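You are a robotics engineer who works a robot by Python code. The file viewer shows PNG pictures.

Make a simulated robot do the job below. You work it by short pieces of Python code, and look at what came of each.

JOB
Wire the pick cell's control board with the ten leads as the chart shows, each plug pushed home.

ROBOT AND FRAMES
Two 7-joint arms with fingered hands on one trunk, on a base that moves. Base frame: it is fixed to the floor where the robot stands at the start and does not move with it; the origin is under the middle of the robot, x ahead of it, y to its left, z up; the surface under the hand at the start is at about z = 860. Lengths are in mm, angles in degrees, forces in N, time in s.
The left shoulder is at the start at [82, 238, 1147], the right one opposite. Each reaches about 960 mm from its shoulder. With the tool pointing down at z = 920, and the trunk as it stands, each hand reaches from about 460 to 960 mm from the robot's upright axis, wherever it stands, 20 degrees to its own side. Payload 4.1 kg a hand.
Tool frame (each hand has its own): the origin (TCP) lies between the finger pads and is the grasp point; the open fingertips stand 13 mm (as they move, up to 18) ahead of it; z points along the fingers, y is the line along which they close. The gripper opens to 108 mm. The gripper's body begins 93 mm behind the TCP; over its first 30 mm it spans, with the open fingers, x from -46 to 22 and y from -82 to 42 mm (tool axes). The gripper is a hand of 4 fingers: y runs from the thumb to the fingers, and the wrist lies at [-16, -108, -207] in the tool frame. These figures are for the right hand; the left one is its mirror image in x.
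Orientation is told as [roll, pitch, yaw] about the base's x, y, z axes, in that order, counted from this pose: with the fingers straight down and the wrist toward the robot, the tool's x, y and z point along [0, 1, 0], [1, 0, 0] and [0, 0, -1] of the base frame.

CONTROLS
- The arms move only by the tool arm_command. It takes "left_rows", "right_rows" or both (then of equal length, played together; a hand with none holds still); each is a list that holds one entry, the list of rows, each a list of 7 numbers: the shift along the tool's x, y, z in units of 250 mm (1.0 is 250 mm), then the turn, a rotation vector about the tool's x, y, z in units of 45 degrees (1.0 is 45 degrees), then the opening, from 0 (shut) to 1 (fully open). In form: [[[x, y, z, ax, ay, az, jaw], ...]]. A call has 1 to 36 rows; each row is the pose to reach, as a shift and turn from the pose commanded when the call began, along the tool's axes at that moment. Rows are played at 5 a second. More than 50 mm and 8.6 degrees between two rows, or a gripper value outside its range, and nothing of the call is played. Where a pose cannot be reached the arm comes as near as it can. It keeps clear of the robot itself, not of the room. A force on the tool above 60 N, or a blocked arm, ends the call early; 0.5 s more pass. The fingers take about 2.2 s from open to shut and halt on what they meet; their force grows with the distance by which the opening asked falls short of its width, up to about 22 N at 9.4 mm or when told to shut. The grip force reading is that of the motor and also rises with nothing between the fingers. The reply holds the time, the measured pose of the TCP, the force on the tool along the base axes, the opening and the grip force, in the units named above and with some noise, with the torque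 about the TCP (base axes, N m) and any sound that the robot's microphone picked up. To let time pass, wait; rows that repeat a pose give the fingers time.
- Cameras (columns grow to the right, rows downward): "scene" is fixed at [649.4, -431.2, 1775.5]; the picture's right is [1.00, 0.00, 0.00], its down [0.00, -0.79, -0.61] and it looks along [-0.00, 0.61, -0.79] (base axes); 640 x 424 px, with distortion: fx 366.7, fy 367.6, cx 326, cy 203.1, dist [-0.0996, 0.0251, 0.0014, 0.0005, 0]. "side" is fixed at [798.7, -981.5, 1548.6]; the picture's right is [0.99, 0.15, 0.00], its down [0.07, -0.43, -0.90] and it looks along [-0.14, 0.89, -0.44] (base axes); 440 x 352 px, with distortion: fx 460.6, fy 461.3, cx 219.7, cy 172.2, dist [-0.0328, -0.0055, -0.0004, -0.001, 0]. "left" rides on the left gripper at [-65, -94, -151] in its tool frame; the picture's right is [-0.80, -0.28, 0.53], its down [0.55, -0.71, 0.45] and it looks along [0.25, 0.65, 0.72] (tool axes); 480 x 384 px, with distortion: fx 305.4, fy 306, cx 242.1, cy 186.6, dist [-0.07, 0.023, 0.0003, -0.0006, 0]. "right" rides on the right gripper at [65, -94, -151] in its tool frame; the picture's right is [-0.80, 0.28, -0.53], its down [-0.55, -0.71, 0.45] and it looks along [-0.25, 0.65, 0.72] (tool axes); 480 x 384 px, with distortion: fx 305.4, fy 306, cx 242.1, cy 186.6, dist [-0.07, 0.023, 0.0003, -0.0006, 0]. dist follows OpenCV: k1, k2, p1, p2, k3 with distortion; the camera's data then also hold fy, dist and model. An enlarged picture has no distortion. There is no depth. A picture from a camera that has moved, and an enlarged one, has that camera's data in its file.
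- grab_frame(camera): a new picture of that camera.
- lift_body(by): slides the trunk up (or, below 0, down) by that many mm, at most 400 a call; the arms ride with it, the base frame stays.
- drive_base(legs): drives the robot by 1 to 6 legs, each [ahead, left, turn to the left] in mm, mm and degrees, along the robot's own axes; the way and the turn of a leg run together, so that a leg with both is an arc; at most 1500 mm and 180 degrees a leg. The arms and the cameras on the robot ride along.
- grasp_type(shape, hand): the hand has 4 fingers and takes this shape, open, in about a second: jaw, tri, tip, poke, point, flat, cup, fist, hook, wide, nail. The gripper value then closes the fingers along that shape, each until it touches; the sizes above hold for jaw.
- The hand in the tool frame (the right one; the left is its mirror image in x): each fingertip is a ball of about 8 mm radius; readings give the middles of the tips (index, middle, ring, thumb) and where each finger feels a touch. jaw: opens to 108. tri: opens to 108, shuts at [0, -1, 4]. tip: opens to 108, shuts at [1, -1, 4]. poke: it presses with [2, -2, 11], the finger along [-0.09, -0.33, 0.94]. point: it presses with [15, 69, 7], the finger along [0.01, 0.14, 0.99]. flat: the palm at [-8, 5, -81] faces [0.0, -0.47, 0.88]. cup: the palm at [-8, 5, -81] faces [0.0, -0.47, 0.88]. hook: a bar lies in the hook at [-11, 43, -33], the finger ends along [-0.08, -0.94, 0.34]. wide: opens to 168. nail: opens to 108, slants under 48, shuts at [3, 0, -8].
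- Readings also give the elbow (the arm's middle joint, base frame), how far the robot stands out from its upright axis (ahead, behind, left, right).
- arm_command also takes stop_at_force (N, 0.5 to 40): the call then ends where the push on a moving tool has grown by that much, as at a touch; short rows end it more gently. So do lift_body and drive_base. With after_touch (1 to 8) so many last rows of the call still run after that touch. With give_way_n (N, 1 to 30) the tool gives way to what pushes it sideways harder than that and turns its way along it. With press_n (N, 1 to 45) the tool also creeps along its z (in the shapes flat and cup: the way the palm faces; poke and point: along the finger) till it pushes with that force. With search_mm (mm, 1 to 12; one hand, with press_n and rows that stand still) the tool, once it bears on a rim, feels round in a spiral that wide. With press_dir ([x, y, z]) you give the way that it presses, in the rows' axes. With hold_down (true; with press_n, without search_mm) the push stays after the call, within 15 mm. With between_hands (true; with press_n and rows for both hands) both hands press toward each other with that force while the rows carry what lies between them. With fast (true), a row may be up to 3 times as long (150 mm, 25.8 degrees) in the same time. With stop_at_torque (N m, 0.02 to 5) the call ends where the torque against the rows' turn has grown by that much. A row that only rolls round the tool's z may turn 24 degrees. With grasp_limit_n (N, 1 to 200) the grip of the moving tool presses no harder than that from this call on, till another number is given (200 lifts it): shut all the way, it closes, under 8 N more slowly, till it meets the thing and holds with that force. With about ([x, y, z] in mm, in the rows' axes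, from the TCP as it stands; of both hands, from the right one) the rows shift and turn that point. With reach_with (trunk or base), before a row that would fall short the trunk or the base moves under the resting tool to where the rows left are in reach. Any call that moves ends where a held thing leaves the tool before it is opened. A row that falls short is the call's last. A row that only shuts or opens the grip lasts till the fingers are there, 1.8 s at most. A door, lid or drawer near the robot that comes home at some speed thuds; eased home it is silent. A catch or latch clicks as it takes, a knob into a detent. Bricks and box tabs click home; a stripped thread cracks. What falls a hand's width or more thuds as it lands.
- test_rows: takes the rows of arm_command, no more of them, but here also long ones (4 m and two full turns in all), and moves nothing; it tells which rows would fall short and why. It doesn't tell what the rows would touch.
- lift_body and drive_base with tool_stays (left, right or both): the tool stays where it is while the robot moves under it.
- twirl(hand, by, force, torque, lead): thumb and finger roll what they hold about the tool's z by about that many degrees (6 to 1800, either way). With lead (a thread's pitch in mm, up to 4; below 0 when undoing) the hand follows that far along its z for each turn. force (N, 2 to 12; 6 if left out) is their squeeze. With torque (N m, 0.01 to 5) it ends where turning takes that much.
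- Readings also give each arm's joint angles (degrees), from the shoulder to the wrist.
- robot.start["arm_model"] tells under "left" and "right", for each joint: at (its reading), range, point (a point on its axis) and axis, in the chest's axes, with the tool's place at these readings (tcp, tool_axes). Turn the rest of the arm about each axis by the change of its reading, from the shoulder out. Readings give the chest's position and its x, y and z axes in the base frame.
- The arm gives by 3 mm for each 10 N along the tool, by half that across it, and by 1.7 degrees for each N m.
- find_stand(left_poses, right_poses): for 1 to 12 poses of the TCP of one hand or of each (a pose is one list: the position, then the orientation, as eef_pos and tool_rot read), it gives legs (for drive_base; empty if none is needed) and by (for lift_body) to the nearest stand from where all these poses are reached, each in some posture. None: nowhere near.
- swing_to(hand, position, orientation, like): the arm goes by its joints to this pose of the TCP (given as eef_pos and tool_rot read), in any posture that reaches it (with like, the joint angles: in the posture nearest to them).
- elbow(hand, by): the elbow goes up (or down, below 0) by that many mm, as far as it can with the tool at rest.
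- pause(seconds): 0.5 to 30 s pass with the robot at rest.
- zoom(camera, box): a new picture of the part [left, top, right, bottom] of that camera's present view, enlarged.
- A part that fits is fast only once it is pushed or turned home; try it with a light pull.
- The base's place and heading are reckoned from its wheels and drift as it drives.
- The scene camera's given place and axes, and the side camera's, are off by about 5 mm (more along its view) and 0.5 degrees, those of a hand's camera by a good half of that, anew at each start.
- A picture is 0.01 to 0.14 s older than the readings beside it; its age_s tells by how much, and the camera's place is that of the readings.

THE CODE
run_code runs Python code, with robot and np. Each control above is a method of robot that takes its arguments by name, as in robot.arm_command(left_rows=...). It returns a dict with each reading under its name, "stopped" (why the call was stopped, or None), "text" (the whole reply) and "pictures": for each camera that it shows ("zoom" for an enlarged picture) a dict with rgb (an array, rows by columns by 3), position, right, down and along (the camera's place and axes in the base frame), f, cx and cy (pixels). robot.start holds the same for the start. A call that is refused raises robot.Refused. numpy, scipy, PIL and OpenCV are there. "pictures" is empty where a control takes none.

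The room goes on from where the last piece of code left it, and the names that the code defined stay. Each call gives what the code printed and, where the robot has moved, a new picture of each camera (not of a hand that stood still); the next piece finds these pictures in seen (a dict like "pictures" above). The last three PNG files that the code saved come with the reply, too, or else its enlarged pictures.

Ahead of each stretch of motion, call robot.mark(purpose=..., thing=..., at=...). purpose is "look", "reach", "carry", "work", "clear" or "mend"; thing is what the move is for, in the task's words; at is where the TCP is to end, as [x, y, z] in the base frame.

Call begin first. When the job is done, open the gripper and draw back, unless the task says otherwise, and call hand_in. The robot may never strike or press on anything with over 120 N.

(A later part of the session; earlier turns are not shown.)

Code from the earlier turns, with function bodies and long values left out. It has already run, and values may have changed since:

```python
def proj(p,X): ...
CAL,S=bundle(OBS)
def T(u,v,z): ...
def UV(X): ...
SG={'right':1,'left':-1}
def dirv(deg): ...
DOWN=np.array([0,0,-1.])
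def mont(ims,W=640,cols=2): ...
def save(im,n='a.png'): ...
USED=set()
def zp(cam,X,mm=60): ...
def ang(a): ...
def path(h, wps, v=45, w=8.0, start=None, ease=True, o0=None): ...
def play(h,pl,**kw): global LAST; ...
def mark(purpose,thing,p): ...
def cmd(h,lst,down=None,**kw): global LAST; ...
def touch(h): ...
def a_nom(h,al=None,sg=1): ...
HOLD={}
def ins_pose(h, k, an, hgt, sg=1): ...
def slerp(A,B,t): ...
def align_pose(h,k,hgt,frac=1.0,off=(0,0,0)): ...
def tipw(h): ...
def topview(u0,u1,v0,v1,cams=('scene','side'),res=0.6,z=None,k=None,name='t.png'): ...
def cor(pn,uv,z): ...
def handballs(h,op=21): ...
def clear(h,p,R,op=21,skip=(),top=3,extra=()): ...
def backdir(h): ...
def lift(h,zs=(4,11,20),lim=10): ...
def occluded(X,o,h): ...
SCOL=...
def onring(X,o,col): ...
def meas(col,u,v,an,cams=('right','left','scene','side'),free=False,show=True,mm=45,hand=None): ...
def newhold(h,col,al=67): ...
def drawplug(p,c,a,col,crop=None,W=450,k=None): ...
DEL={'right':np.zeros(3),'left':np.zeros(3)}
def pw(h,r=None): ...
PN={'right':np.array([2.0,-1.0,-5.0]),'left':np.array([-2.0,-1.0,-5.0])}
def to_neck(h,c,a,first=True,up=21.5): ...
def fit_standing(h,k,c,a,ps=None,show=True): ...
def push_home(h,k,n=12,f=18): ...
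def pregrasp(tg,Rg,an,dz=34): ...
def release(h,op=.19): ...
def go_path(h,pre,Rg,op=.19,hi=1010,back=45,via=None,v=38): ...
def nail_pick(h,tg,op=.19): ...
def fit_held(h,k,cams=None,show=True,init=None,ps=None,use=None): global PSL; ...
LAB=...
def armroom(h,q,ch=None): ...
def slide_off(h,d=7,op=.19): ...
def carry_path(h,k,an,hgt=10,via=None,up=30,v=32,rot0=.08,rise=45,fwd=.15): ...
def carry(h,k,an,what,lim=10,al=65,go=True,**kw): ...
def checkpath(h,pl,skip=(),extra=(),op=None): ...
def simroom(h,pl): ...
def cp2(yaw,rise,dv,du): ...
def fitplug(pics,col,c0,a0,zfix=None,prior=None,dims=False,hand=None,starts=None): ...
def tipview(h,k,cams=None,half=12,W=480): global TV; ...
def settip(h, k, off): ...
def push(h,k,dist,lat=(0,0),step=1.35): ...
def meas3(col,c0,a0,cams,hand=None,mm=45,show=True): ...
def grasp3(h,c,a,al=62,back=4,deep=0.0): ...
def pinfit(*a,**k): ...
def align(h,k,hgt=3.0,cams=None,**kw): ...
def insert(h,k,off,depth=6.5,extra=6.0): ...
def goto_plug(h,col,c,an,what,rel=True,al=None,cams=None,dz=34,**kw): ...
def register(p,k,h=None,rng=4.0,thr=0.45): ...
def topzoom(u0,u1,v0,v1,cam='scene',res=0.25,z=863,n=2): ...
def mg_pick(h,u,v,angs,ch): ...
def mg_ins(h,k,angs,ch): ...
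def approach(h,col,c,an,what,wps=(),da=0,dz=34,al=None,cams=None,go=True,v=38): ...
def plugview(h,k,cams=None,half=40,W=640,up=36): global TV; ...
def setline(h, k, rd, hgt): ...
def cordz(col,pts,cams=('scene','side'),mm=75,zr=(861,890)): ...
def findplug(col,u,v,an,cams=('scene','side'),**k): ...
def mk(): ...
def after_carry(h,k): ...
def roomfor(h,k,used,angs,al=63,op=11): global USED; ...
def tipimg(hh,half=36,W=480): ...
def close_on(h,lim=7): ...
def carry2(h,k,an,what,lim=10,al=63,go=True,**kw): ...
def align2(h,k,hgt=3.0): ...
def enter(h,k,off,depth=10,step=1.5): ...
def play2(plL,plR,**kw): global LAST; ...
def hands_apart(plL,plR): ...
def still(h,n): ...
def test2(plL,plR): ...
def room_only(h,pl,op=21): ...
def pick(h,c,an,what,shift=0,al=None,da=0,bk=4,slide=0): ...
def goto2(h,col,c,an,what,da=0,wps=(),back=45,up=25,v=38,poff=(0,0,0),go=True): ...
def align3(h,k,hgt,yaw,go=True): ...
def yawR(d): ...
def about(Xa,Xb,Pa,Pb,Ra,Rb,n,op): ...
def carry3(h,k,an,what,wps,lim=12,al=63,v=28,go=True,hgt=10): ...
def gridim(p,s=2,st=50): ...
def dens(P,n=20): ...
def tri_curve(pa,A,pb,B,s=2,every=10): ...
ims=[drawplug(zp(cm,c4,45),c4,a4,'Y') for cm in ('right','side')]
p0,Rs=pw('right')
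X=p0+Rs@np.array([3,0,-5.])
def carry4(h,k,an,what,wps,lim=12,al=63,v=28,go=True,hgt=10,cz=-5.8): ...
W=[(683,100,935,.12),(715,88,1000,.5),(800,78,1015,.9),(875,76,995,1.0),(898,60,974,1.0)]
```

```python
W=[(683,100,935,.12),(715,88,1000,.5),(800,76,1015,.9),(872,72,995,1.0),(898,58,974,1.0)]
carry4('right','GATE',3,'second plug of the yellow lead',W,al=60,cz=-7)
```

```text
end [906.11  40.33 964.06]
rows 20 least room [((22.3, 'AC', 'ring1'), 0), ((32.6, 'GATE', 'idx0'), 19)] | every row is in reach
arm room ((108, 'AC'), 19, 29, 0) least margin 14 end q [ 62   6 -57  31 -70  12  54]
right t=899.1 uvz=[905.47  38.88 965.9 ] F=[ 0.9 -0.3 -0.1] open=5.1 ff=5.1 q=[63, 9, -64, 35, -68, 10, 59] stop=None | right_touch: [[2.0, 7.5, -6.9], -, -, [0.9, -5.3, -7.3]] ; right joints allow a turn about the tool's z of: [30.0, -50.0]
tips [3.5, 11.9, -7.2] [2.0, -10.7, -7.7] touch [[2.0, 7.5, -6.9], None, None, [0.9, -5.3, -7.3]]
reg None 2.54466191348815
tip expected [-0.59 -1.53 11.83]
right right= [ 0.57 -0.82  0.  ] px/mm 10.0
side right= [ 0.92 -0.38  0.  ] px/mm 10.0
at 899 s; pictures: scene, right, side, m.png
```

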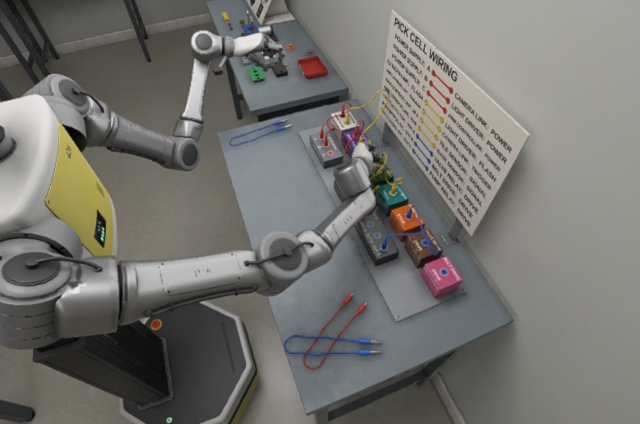

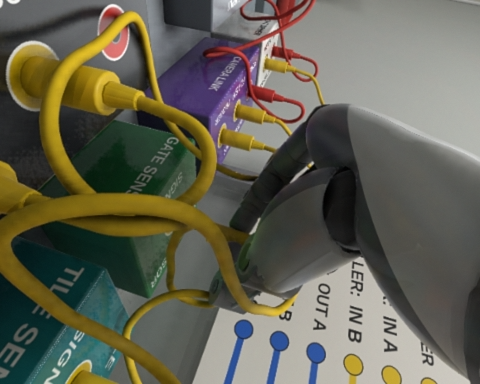

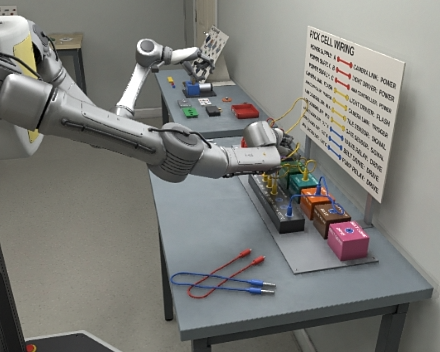

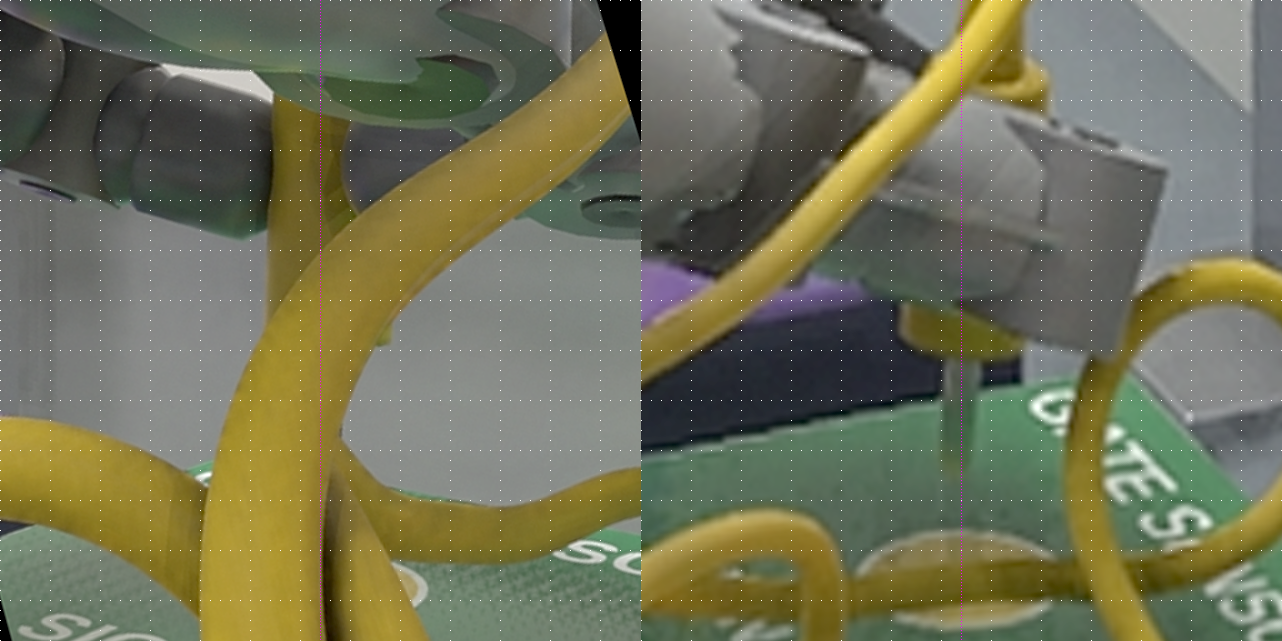

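```python
X=S['GATE']+[0,0,18]
pa=zp('scene',X,45);pb=zp('side',X,45);pc=zp('right',X,60)
save(gridim(pa),'a.png');save(gridim(pb),'b.png');save(gridim(pc),'c.png')
print(proj(pa,S['GATE']),proj(pb,S['GATE']),proj(pc,S['GATE']))
```

```text
[312.96 236.62] [217.38 206.3 ] [191.24 173.76]
at 899 s; pictures: a.png, b.png, c.png
```

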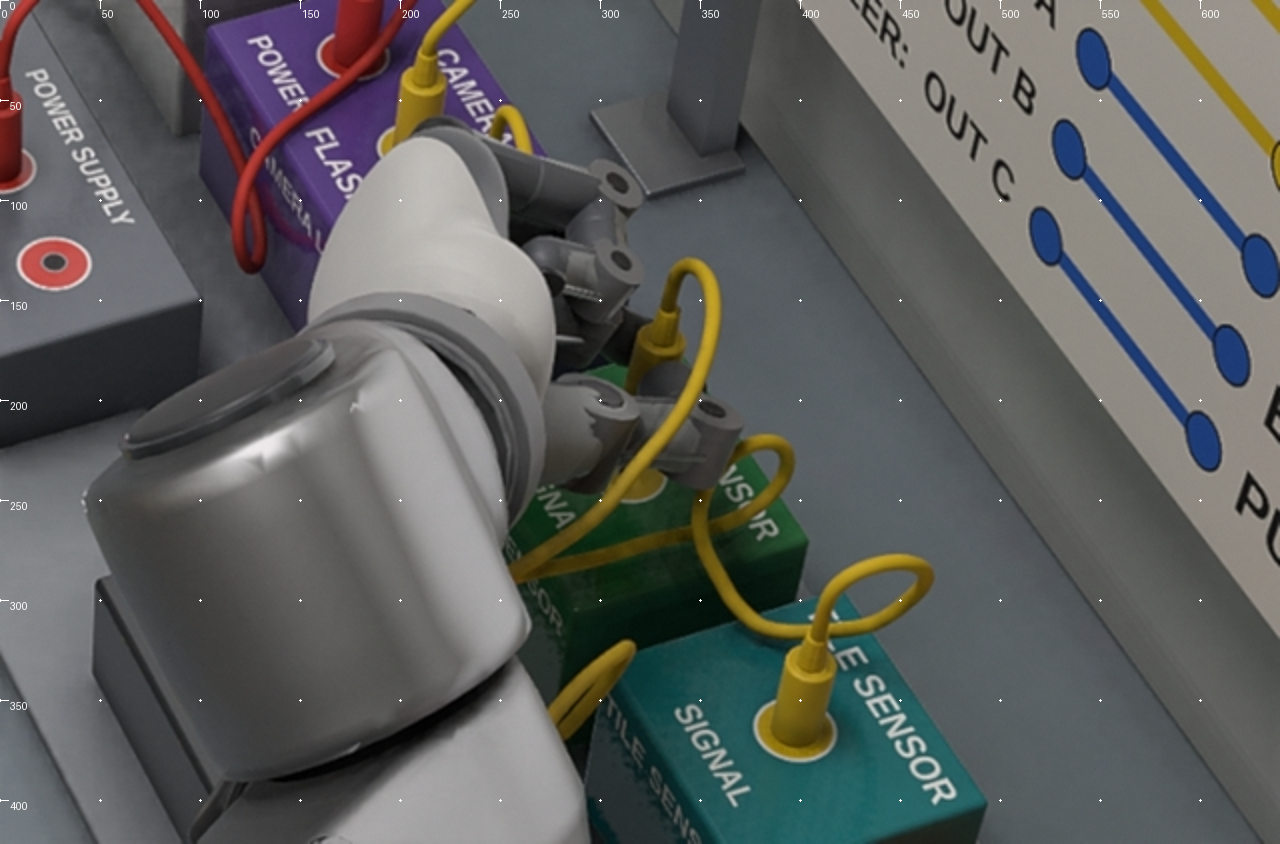

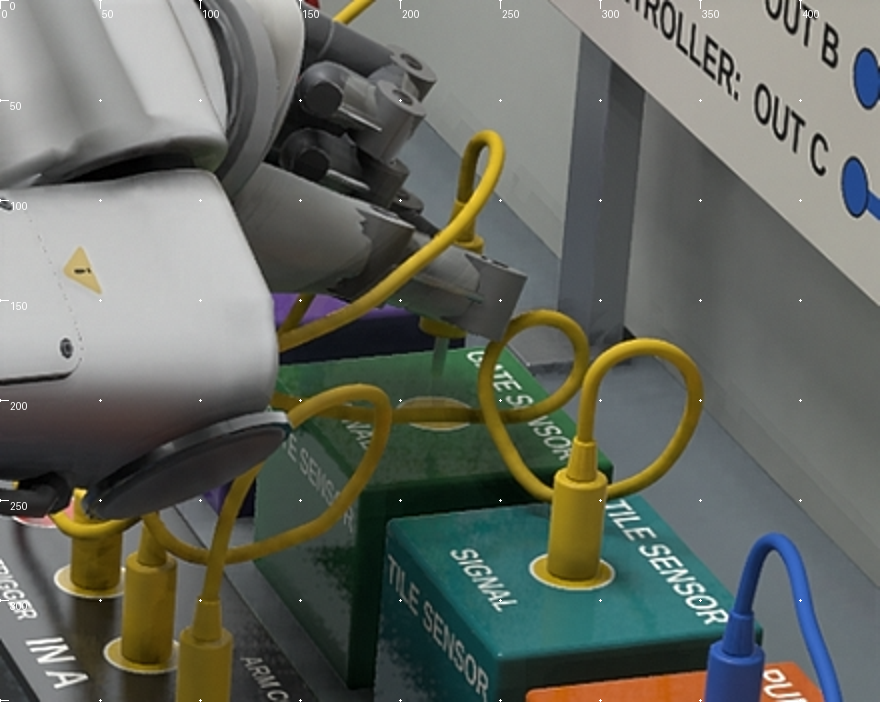

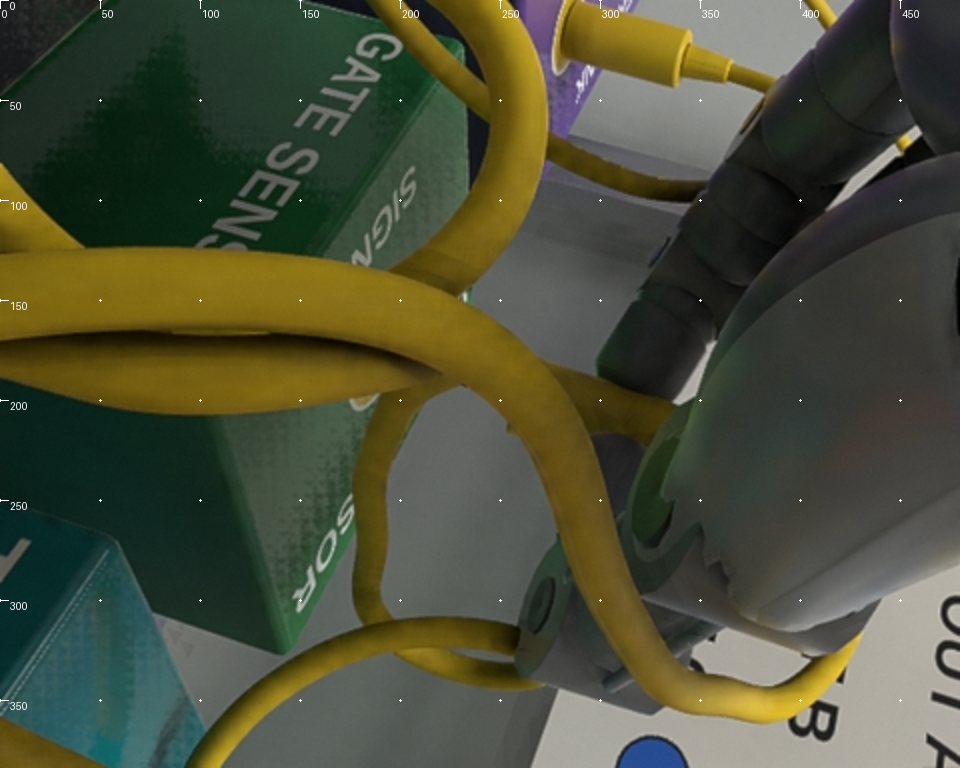

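```python
setline('right','GATE',{'right':(0.6,-1.3),'side':(-0.35,-3.8)},10.8)
pa_,Ra_=align_pose('right','GATE',2.8);print(UV(pa_),clear('right',pa_,Ra_,op=11,top=4),clear('right',pa_-[0,0,17],Ra_,op=11,top=4))
```

```text
tip [-0.95 -1.38 10.8 ] tilt [-4.82 -1.74] held [ 4.02  0.47 -2.97] [ 0.91 -0.02  0.42]
[903.99  39.38 958.38] [(26.3, 'GATE', 'th0'), (37.0, 'IN_Bn', 'cam0'), (38.3, 'AC', 'cam0'), (38.7, 'AC_Tn', 'palmA0')] [(9.3, 'GATE', 'th0'), (22.2, 'AC_Tn', 'palmA0'), (22.8, 'AC', 'cam0'), (29.7, 'CL', 'idx2')]
at 899 s; pictures: none, as the robot has not moved
```

```python
align2('right','GATE',2.8)
```

```text
room [(26.3, 'GATE', 'th0'), (37.0, 'IN_Bn', 'cam0')]
right t=900.2 uvz=[904.82  39.13 958.2 ] F=[-0.8 -0.2 -0.1] open=3.9 ff=5.4 q=[56, 5, -51, 35, -65, 8, 38] stop=None | right_touch: [[-0.1, 6.1, -1.9], -, -, [-1.1, -5.2, -2.2]] ; right joints allow a turn about the tool's z of: [20.0, -60.0]
tips [3.2, 10.3, -6.7] [2.0, -10.7, -7.7] touch [[-0.1, 6.1, -1.9], None, None, [-1.1, -5.2, -2.2]]
reg None 0.5609668417005678
tip expected [ 0.78 -0.24  2.63]
right right= [ 0.55 -0.84  0.  ] px/mm 12.8
side right= [ 0.92 -0.38  0.  ] px/mm 12.8
at 900 s; pictures: scene, right, side, m.png
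```

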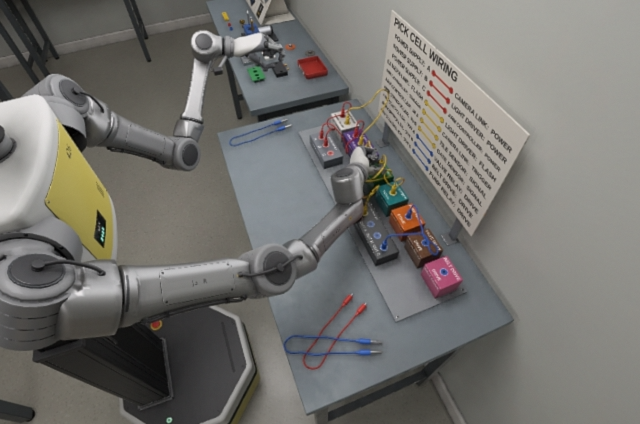

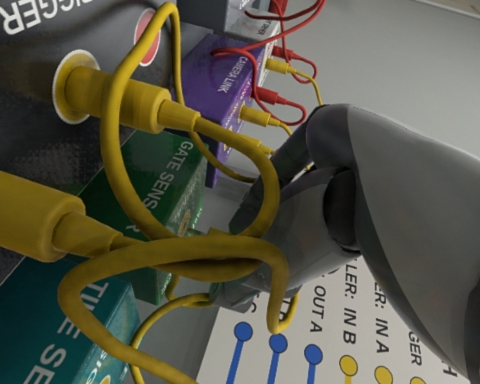

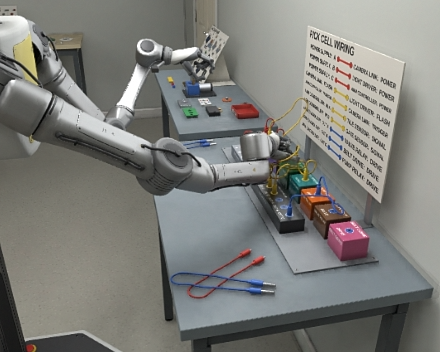

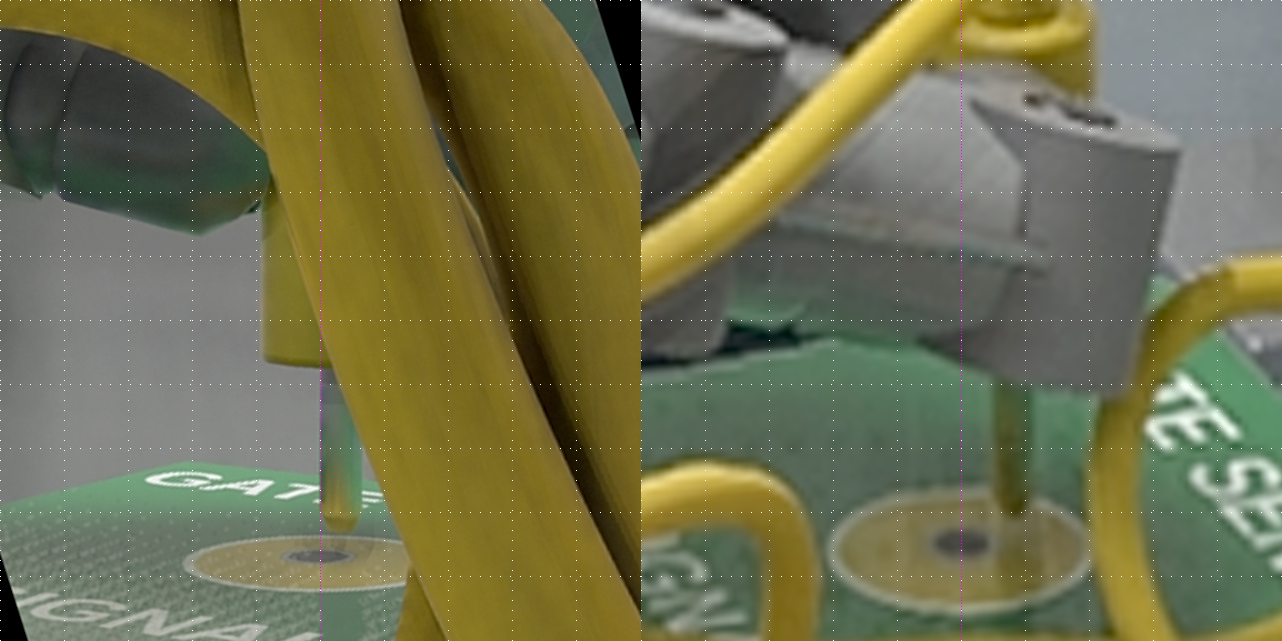

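```python
plugview('right','GATE',up=18,half=25)
```

```text
right right= [ 0.55 -0.84  0.  ] px/mm 12.8
side right= [ 0.92 -0.38  0.  ] px/mm 12.8
at 900 s; pictures: m.png
```

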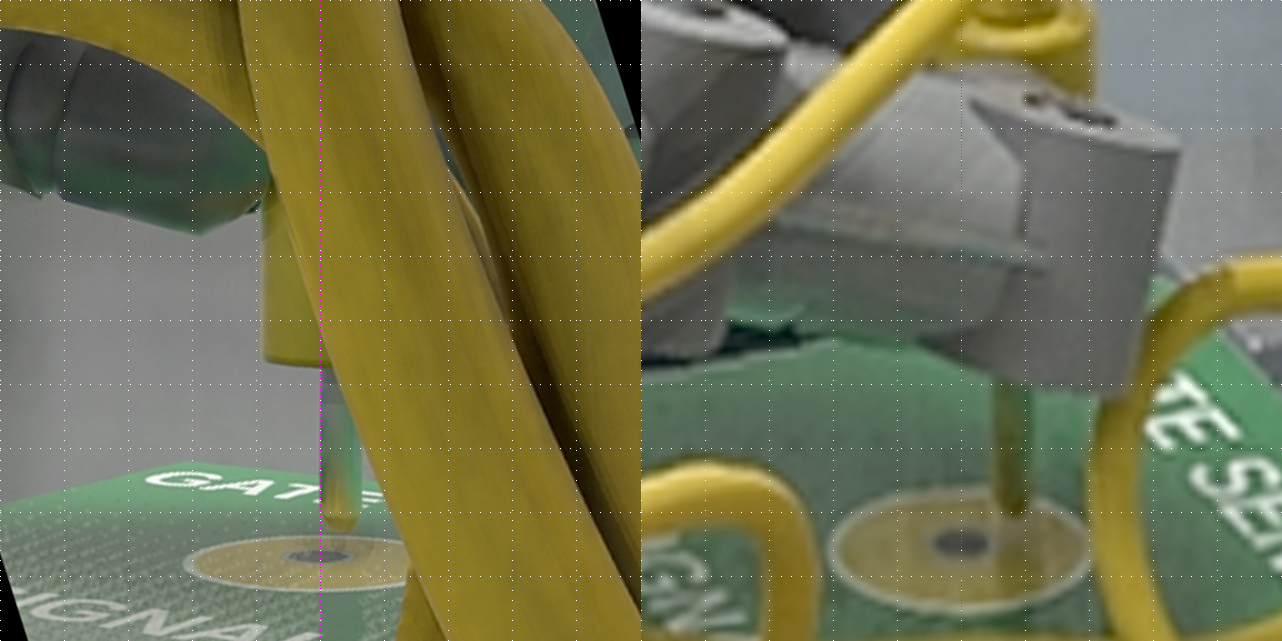

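```python
h,k='right','GATE'
settip(h,k,(4.8,1.05,1.7));e=S[k]-tipw(h);dz=e[2]-6.0;n=5
mark('work','plug into '+LAB[k],pw(h)[0]+[e[0],e[1],dz])
r=cmd(h,[((e[0],e[1],0.3),0.0),((e[0],e[1],0),0.0)]+[((e[0],e[1],dz*i/n),0.0) for i in range(1,n+1)]);touch(h);print('tip expected',UV(tipw(h)-S[k]))
plugview(h,k,up=18,half=25)
```

```text
right t=902.2 uvz=[902.43  42.13 950.87] F=[-0.1  0.2  3.8] open=4.2 ff=12.8 q=[55, 5, -51, 36, -65, 8, 38] stop=None | right_touch: [[-0.1, 6.4, -1.3], -, -, [-1.6, -5.5, -2.8]] ; right joints allow a turn about the tool's z of: [20.0, -60.0]
tips [3.2, 10.3, -6.7] [1.8, -11.3, -8.7] touch [[-0.1, 6.4, -1.3], None, None, [-1.6, -5.5, -2.8]]
tip expected [-1.61  2.76 -4.7 ]
right right= [ 0.54 -0.84  0.  ] px/mm 12.8
side right= [ 0.92 -0.38  0.  ] px/mm 12.8
at 902 s; pictures: scene, right, side, m.png
```

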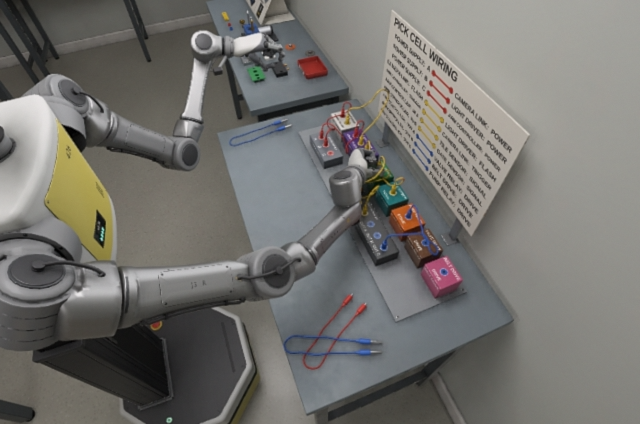

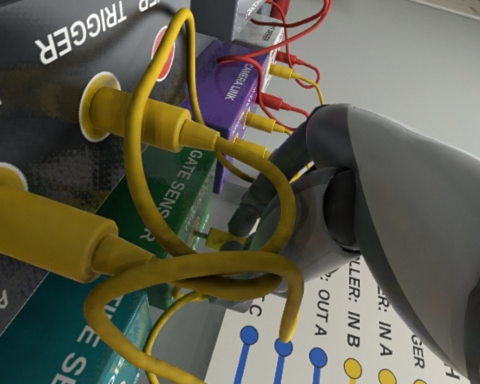

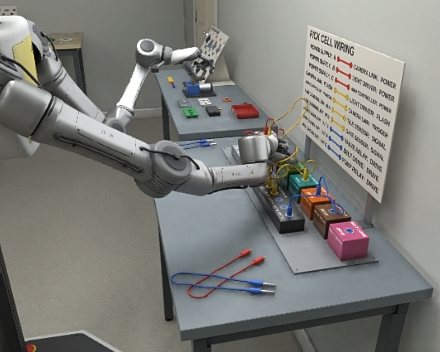

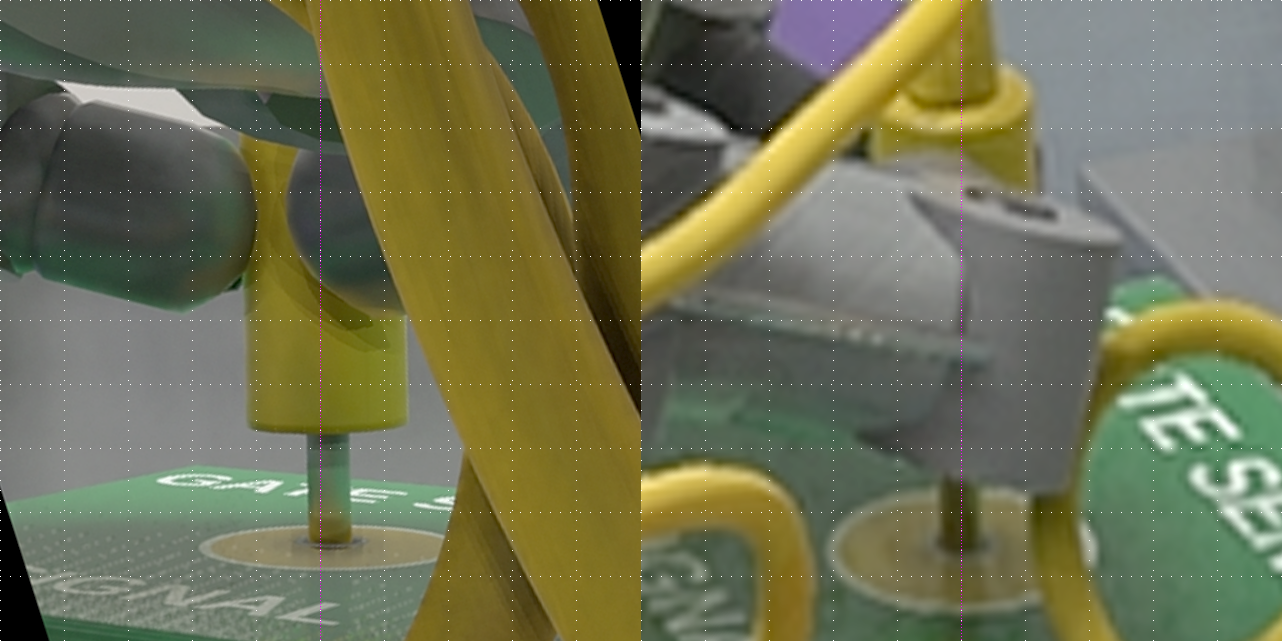

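```python
p0,Rs=pw('right');print(UV(p0),np.round(Rs.T@DOWN,2),ang(Rs[:,2]),UV(p0+Rs@np.array([-.85,.45,-2.05])),UV(S['GATE']))
print('plug centre in tool',Rs.T@(S['GATE']+[0,0,9.3+12.7]-p0),DEL)
p=zp('right',S['GATE']+[0,0,15],40);q,d,f=register(p,'GATE',None);print(None if d is None else UV(d),f)
```

```text
[902.43  42.13 950.87] [ 0.91 -0.02  0.42] 3.4274533654651207 [900.91  42.47 952.52] [899.57  39.68 926.5 ]
plug centre in tool [ 3.36 -2.36 -1.71] {'right': array([ 3.28,  2.67, -0.93]), 'left': array([0., 0., 0.])}
[ 0.4  -0.79 -0.54] 0.38213651973973295
at 902 s; pictures: 1680_zoom.png
```

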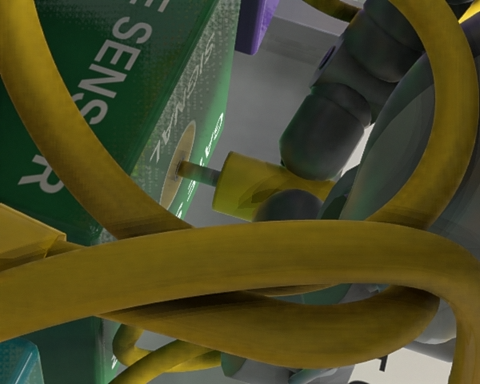

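```python
DEL['right']=d.copy();p0,Rs=pw('right');cp=Rs.T@(S['GATE']+[0,0,9.3+12.7]-p0);print('plug centre in tool',cp)
f_=dirv(3)*6.0
mark('mend','yellow plug in '+LAB['GATE']+': take it deeper in the fingers',p0+f_)
r=cmd('right',[((0,0,1.0),.08),((0,0,1.0),.16),(f_*.5+[0,0,1.5],.16),(f_+[0,0,1.5],.16),(f_+[0,0,1.5],0.0),(f_+[0,0,1.5],0.0)],grasp_limit_n=10);touch('right')
plugview('right','GATE',up=18,half=25)
```

```text
plug centre in tool [ 2.17 -0.47  1.85]
right t=906.3 uvz=[906.71  38.63 950.86] F=[-1.6  0.5  2.5] open=4.3 ff=8.0 q=[55, 3, -47, 33, -64, 9, 33] stop=None | left_mean force: [0.02, 0.0, 0.35] ; right_mean force: [-0.51, 0.1, 0.52] ; right_touch: [[1.9, 5.9, -5.0], -, -, [0.5, -5.9, -5.8]] ; right joints allow a turn about the tool's z of: [20.0, -60.0]
tips [3.3, 11.1, -7.0] [2.1, -12.1, -8.8] touch [[1.9, 5.9, -5.0], None, None, [0.5, -5.9, -5.8]]
right right= [ 0.57 -0.82  0.  ] px/mm 12.8
side right= [ 0.92 -0.38  0.  ] px/mm 12.8
at 906 s; pictures: scene, right, side, m.png
```

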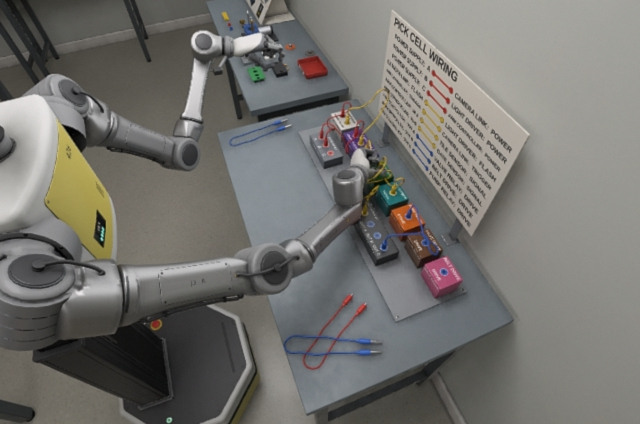

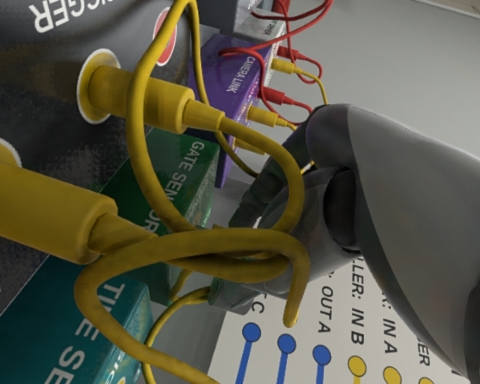

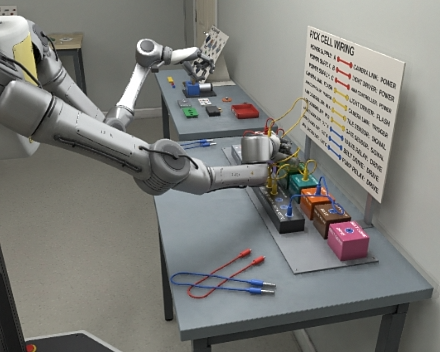

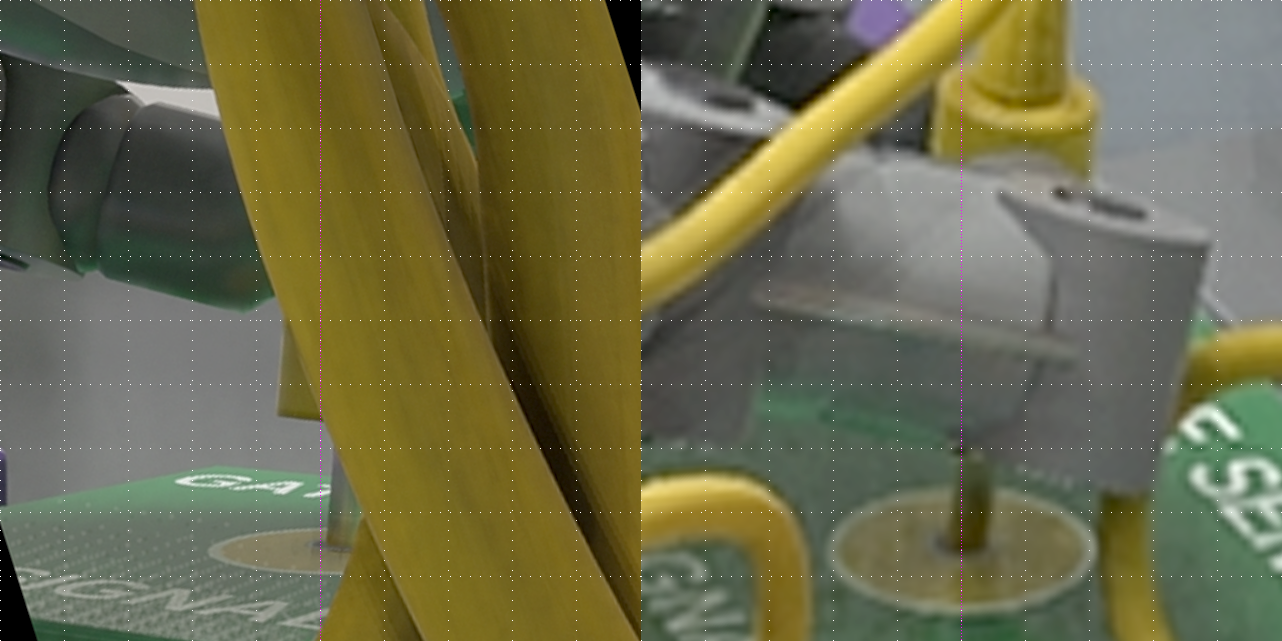

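```python
ok=push('right','GATE',16.5,lat=(-2.2,1.0),step=1.4);print(ok)
if ok: USED.add('GATE')
```

```text
room [(7.3, 'GATE', 'th0'), (20.1, 'AC', 'cam0'), (20.2, 'AC_Tn', 'palmA0')]
right t=909.6 uvz=[902.78  38.42 937.46] F=[-2.4 -3.6 11.4] open=4.7 ff=21.7 q=[54, 0, -41, 30, -61, 11, 23] stop=None | right_touch: [[1.1, 5.3, -3.1], -, -, [2.5, -7.2, -3.2]] ; right joints allow a turn about the tool's z of: [20.0, -50.0]
tips [3.8, 9.1, -8.5] [2.1, -12.1, -8.8] touch [[1.1, 5.3, -3.1], None, None, [2.5, -7.2, -3.2]]
right right= [ 0.55 -0.83  0.  ] up= [0.08 0.05 1.  ] px/mm 12.5
side right= [ 0.92 -0.38  0.  ] up= [0.16 0.39 0.91] px/mm 12.5
False
at 910 s; pictures: scene, right, side, m.png
```

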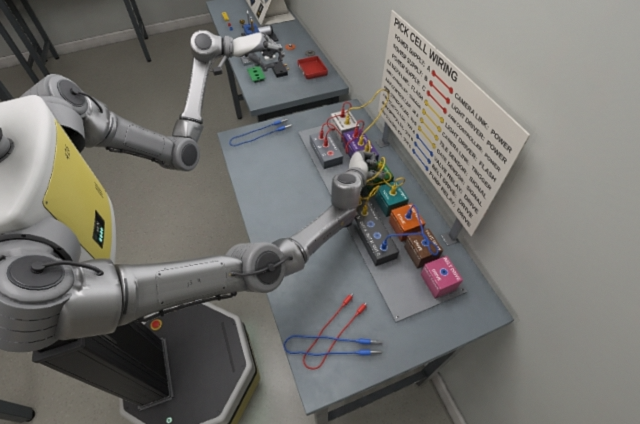

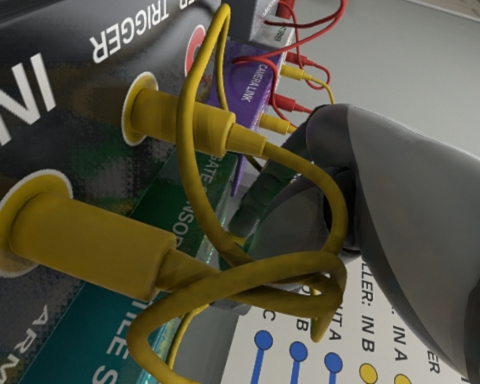

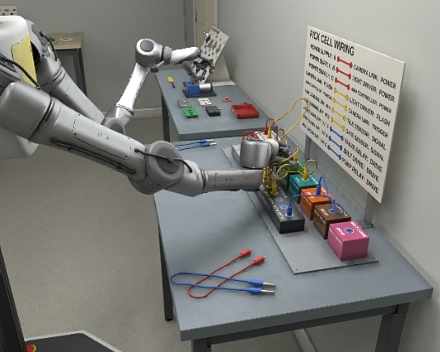

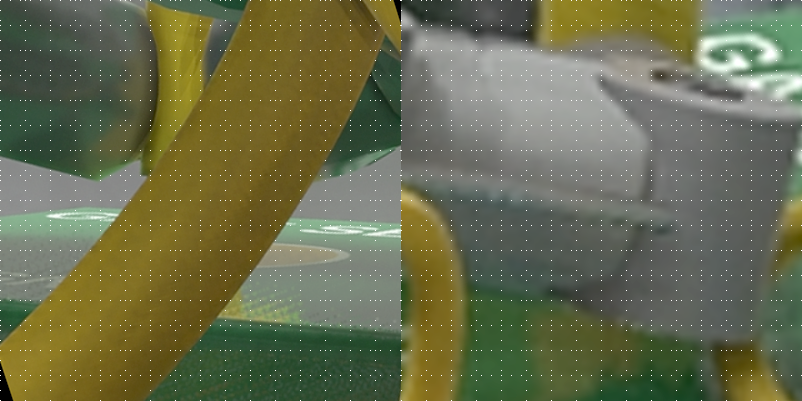

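```python
plugview('right','GATE',up=18,half=25,cams=('right','side','scene'),W=500)
```

```text
right right= [ 0.55 -0.83  0.  ] px/mm 10.0
side right= [ 0.92 -0.38  0.  ] px/mm 10.0
scene right= [ 0.83 -0.55  0.  ] px/mm 10.0
at 910 s; pictures: m.png
```

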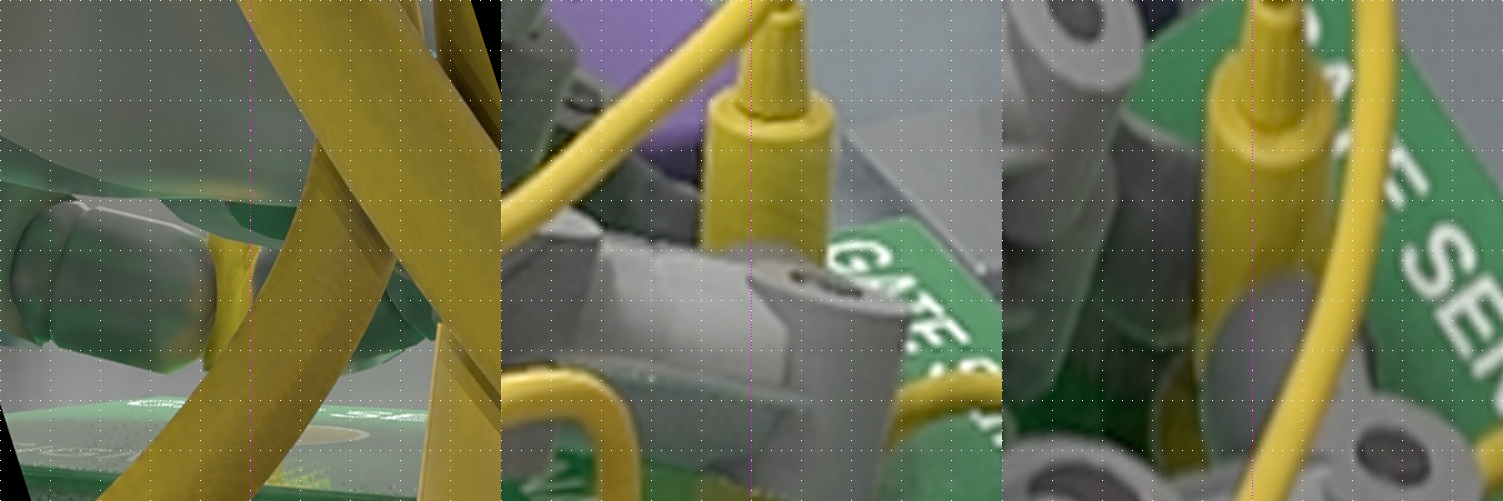

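```python
h,k='right','GATE'
p=zp(h,S[k]+[0,0,15],40);q,d,f=register(p,k,None);print(None if d is None else UV(d),f,UV(DEL[h]),PN[h])
N=S[k]+T(1.2,-.6,6.5+25.4+8.5)
mark('mend','yellow plug in '+LAB[k]+': take it by the neck',N)
r=cmd(h,[((0,0,2),0.0),((0,0,4),.09),((0,0,4),.17)],grasp_limit_n=8)
p0,Rs=pw(h);tgt=N-Rs@np.array([2,0,-7.]);e=tgt-p0;print('move',UV(e))
r=cmd(h,[(e*[.15,.15,.35],.17),(e*[.6,.6,.75],.17),(e,.17),(e,.17)]);print('err',UV(tgt-pw(h)[0]))
plugview('right','GATE',up=22,half=30,cams=('right','side','scene'),W=500)
```

```text
None 0.715833826932345 [ 0.4  -0.79 -0.54] [ 2. -1. -5.]
right t=911.1 uvz=[904.56  38.59 938.36] F=[-0.6 -0.1  0.6] open=19.8 ff=0.1 q=[54, 1, -42, 31, -62, 10, 25] stop=None | right joints allow a turn about the tool's z of: [20.0, -50.0]
move [ 3.39  0.87 27.39]
right t=912.1 uvz=[906.34  40.16 964.66] F=[ 0.1 -0.8  0.4] open=19.4 ff=0.1 q=[57, 5, -52, 35, -65, 8, 40] stop=None | right joints allow a turn about the tool's z of: [20.0, -60.0]
err [ 1.61 -0.7   1.09]
right right= [ 0.56 -0.83  0.  ] px/mm 8.333333333333334
side right= [ 0.92 -0.38  0.  ] px/mm 8.333333333333334
scene right= [ 0.83 -0.55  0.  ] px/mm 8.333333333333334
at 912 s; pictures: scene, right, side, m.png
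```

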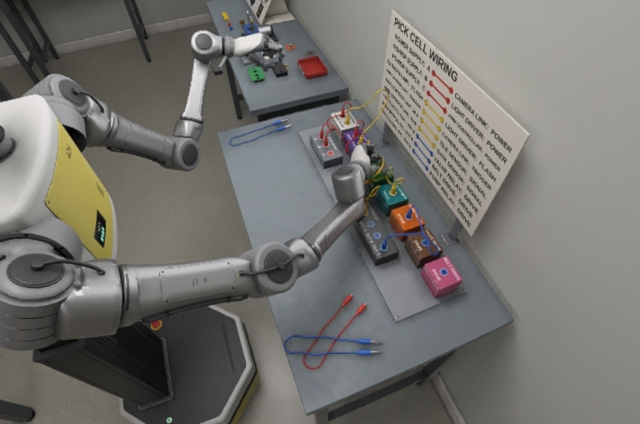

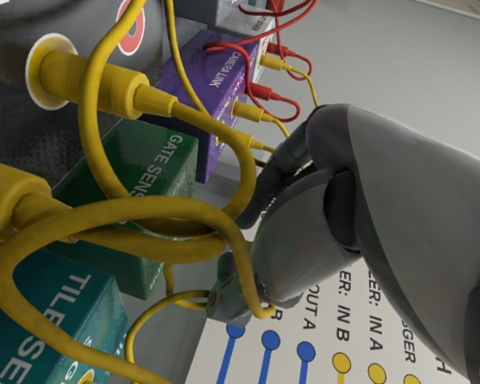

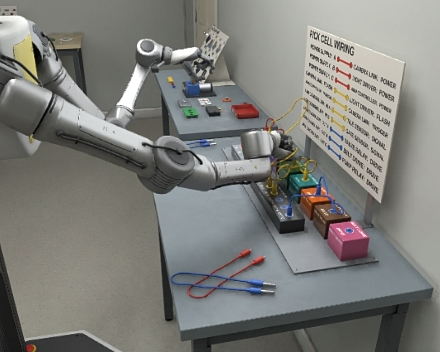

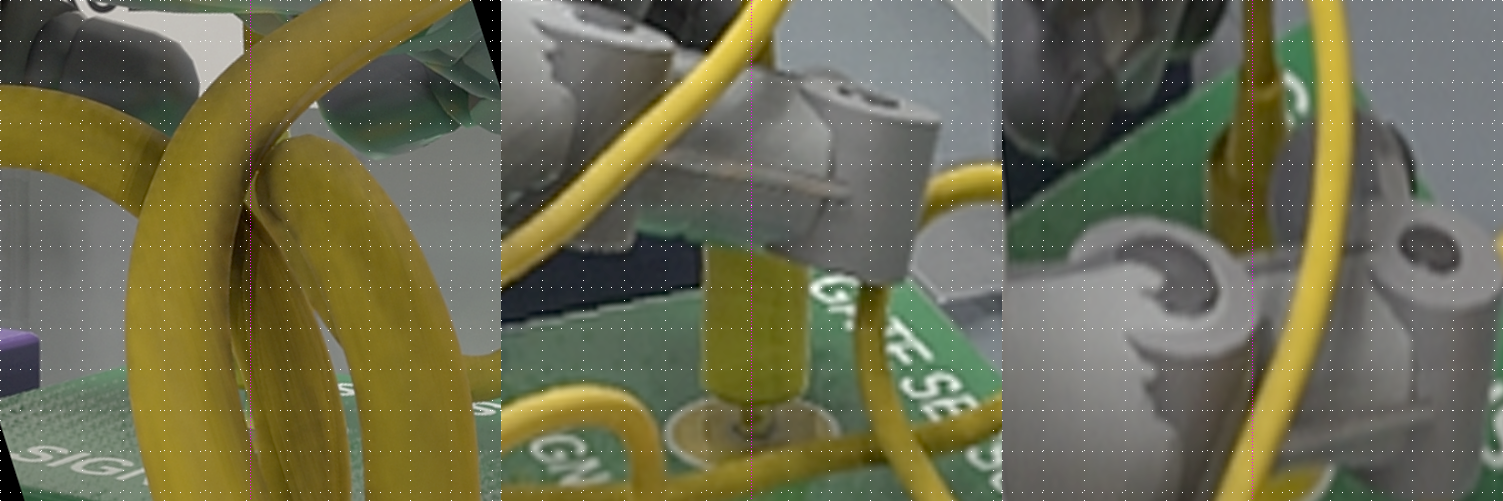

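```python
mark('work','push plug home in '+LAB[k],pw(h)[0]-[0,0,9])
r=cmd(h,[((0,0,0.5),0.0)]*2,grasp_limit_n=8);touch(h)
t=r.get('right_touch')
if t and t[0] and t[3]:
    p0,Rs=pw(h);m=(np.array(t[0])+np.array(t[3]))/2;print('touch mid over socket',UV(p0+Rs@m-S[k]))
    r=cmd(h,[((0,0,0),0.0)]*10,down=DOWN,press_n=19,grasp_limit_n=200);touch(h)
plugview('right','GATE',up=18,half=25,cams=('right','side','scene'),W=500)
```

```text
right t=913.8 uvz=[905.74  38.89 966.96] F=[-0.5  0.1  2.1] open=0.1 ff=8.2 q=[57, 6, -52, 36, -65, 8, 41] stop=None | right_touch: [[3.1, 2.0, -5.9], -, -, [1.8, -2.6, -6.5]] ; right joints allow a turn about the tool's z of: [20.0, -60.0]
tips [2.8, 6.2, -7.4] [1.0, -9.2, -8.8] touch [[3.1, 2.0, -5.9], None, None, [1.8, -2.6, -6.5]]
touch mid over socket [-0.46 -1.43 40.85]
right t=916.3 uvz=[906.6   41.13 958.26] F=[-0.7 -2.7 19. ] open=0.1 ff=22.3 q=[56, 3, -46, 32, -63, 10, 32] stop=None | left_mean force: [0.07, 0.0, 0.09] ; right_mean force: [-0.51, -1.24, 13.94] ; right_touch: [[3.5, 2.9, -7.3], -, -, [1.4, -3.2, -7.9]] ; right joints allow a turn about the tool's z of: [20.0, -60.0] ; heard: snap
tips [2.8, 6.2, -7.4] [2.6, -8.0, -8.6] touch [[3.5, 2.9, -7.3], None, None, [1.4, -3.2, -7.9]]
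right right= [ 0.55 -0.83  0.  ] px/mm 10.0
side right= [ 0.92 -0.38  0.  ] px/mm 10.0
scene right= [ 0.83 -0.55  0.  ] px/mm 10.0
at 916 s; pictures: scene, right, side, m.png
```

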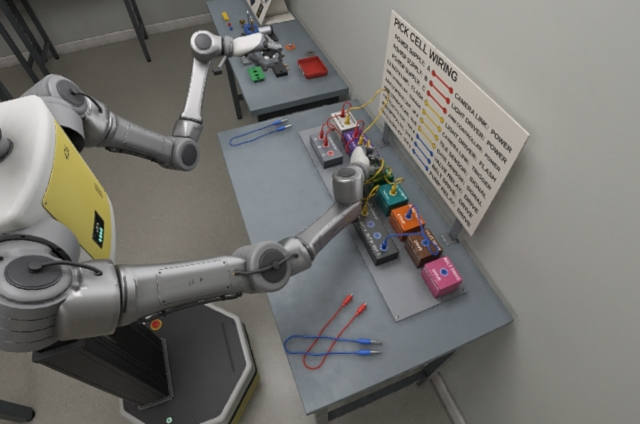

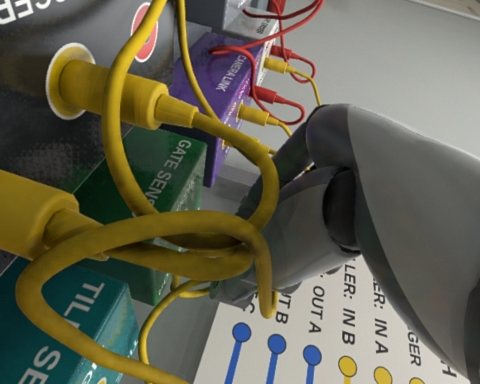

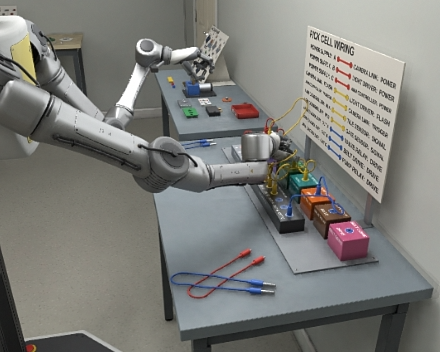

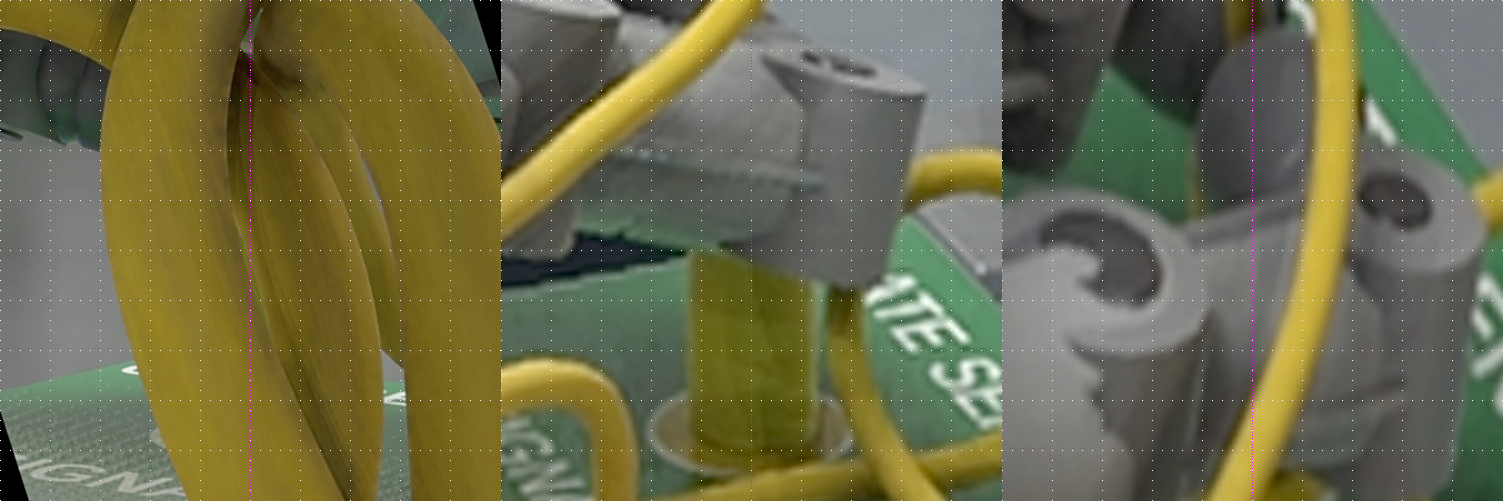

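```python
USED.add('GATE')
topview(470,760,-515,-270,res=0.35,z=864)
b3a=meas('B',640,-445,-10,cams=('scene','side'),show=False)
b3b=meas('B',630,-473,-10,cams=('scene','side'),show=False)
r3a=meas('R',650,-315,40,cams=('scene','side'),show=False)
r3b=meas('R',675,-345,40,cams=('scene','side'),show=False)
b1a=meas('B',688,410,2,cams=('scene','side'),show=False)
b1b=meas('B',686,448,2,cams=('scene','side'),show=False)
ims=[drawplug(zp('scene',x[0],45),x[0],dirv(x[1]),cl) for x,cl in ((b3a,'B'),(b3b,'B'),(r3a,'R'),(r3b,'R'),(b1a,'B'),(b1b,'B'))]
save(mont(ims,400,3),'m.png')
```

```text
plug [ 636.44 -435.66  866.41] ang -20.8 az 0.00 {'scene': '47/52', 'side': '52/52'}
Traceback (most recent call last):
  File "code235", line 4, in <module>
    b3b=meas('B',630,-473,-10,cams=('scene','side'),show=False)
  File "code56", line 44, in meas
    c,a,q,d=fitplug(pics,col,c0,dirv(an),zfix=None if free else ZP,hand=hand)
            ~~~~~~~^^^^^^^^^^^^^^^^^^^^^^^^^^^^^^^^^^^^^^^^^^^^^^^^^^^^^^^^^^
  File "code82", line 4, in fitplug
    if zfix is not None or starts==(): return _fit1(pics,col,c0,a0,zfix,prior,dims,hand)
                                              ~~~~~^^^^^^^^^^^^^^^^^^^^^^^^^^^^^^^^^^^^^
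  File "code56", line 38, in fitplug
    c,a=un(x);r=res(x)[:n].reshape(len(pics),-1)
                ~~~~~~~~~~~~~~~~~~^^^^^^^^^^^^^^
ValueError: cannot reshape array of size 0 into shape (0,newaxis)
at 916 s; pictures: t.png
```

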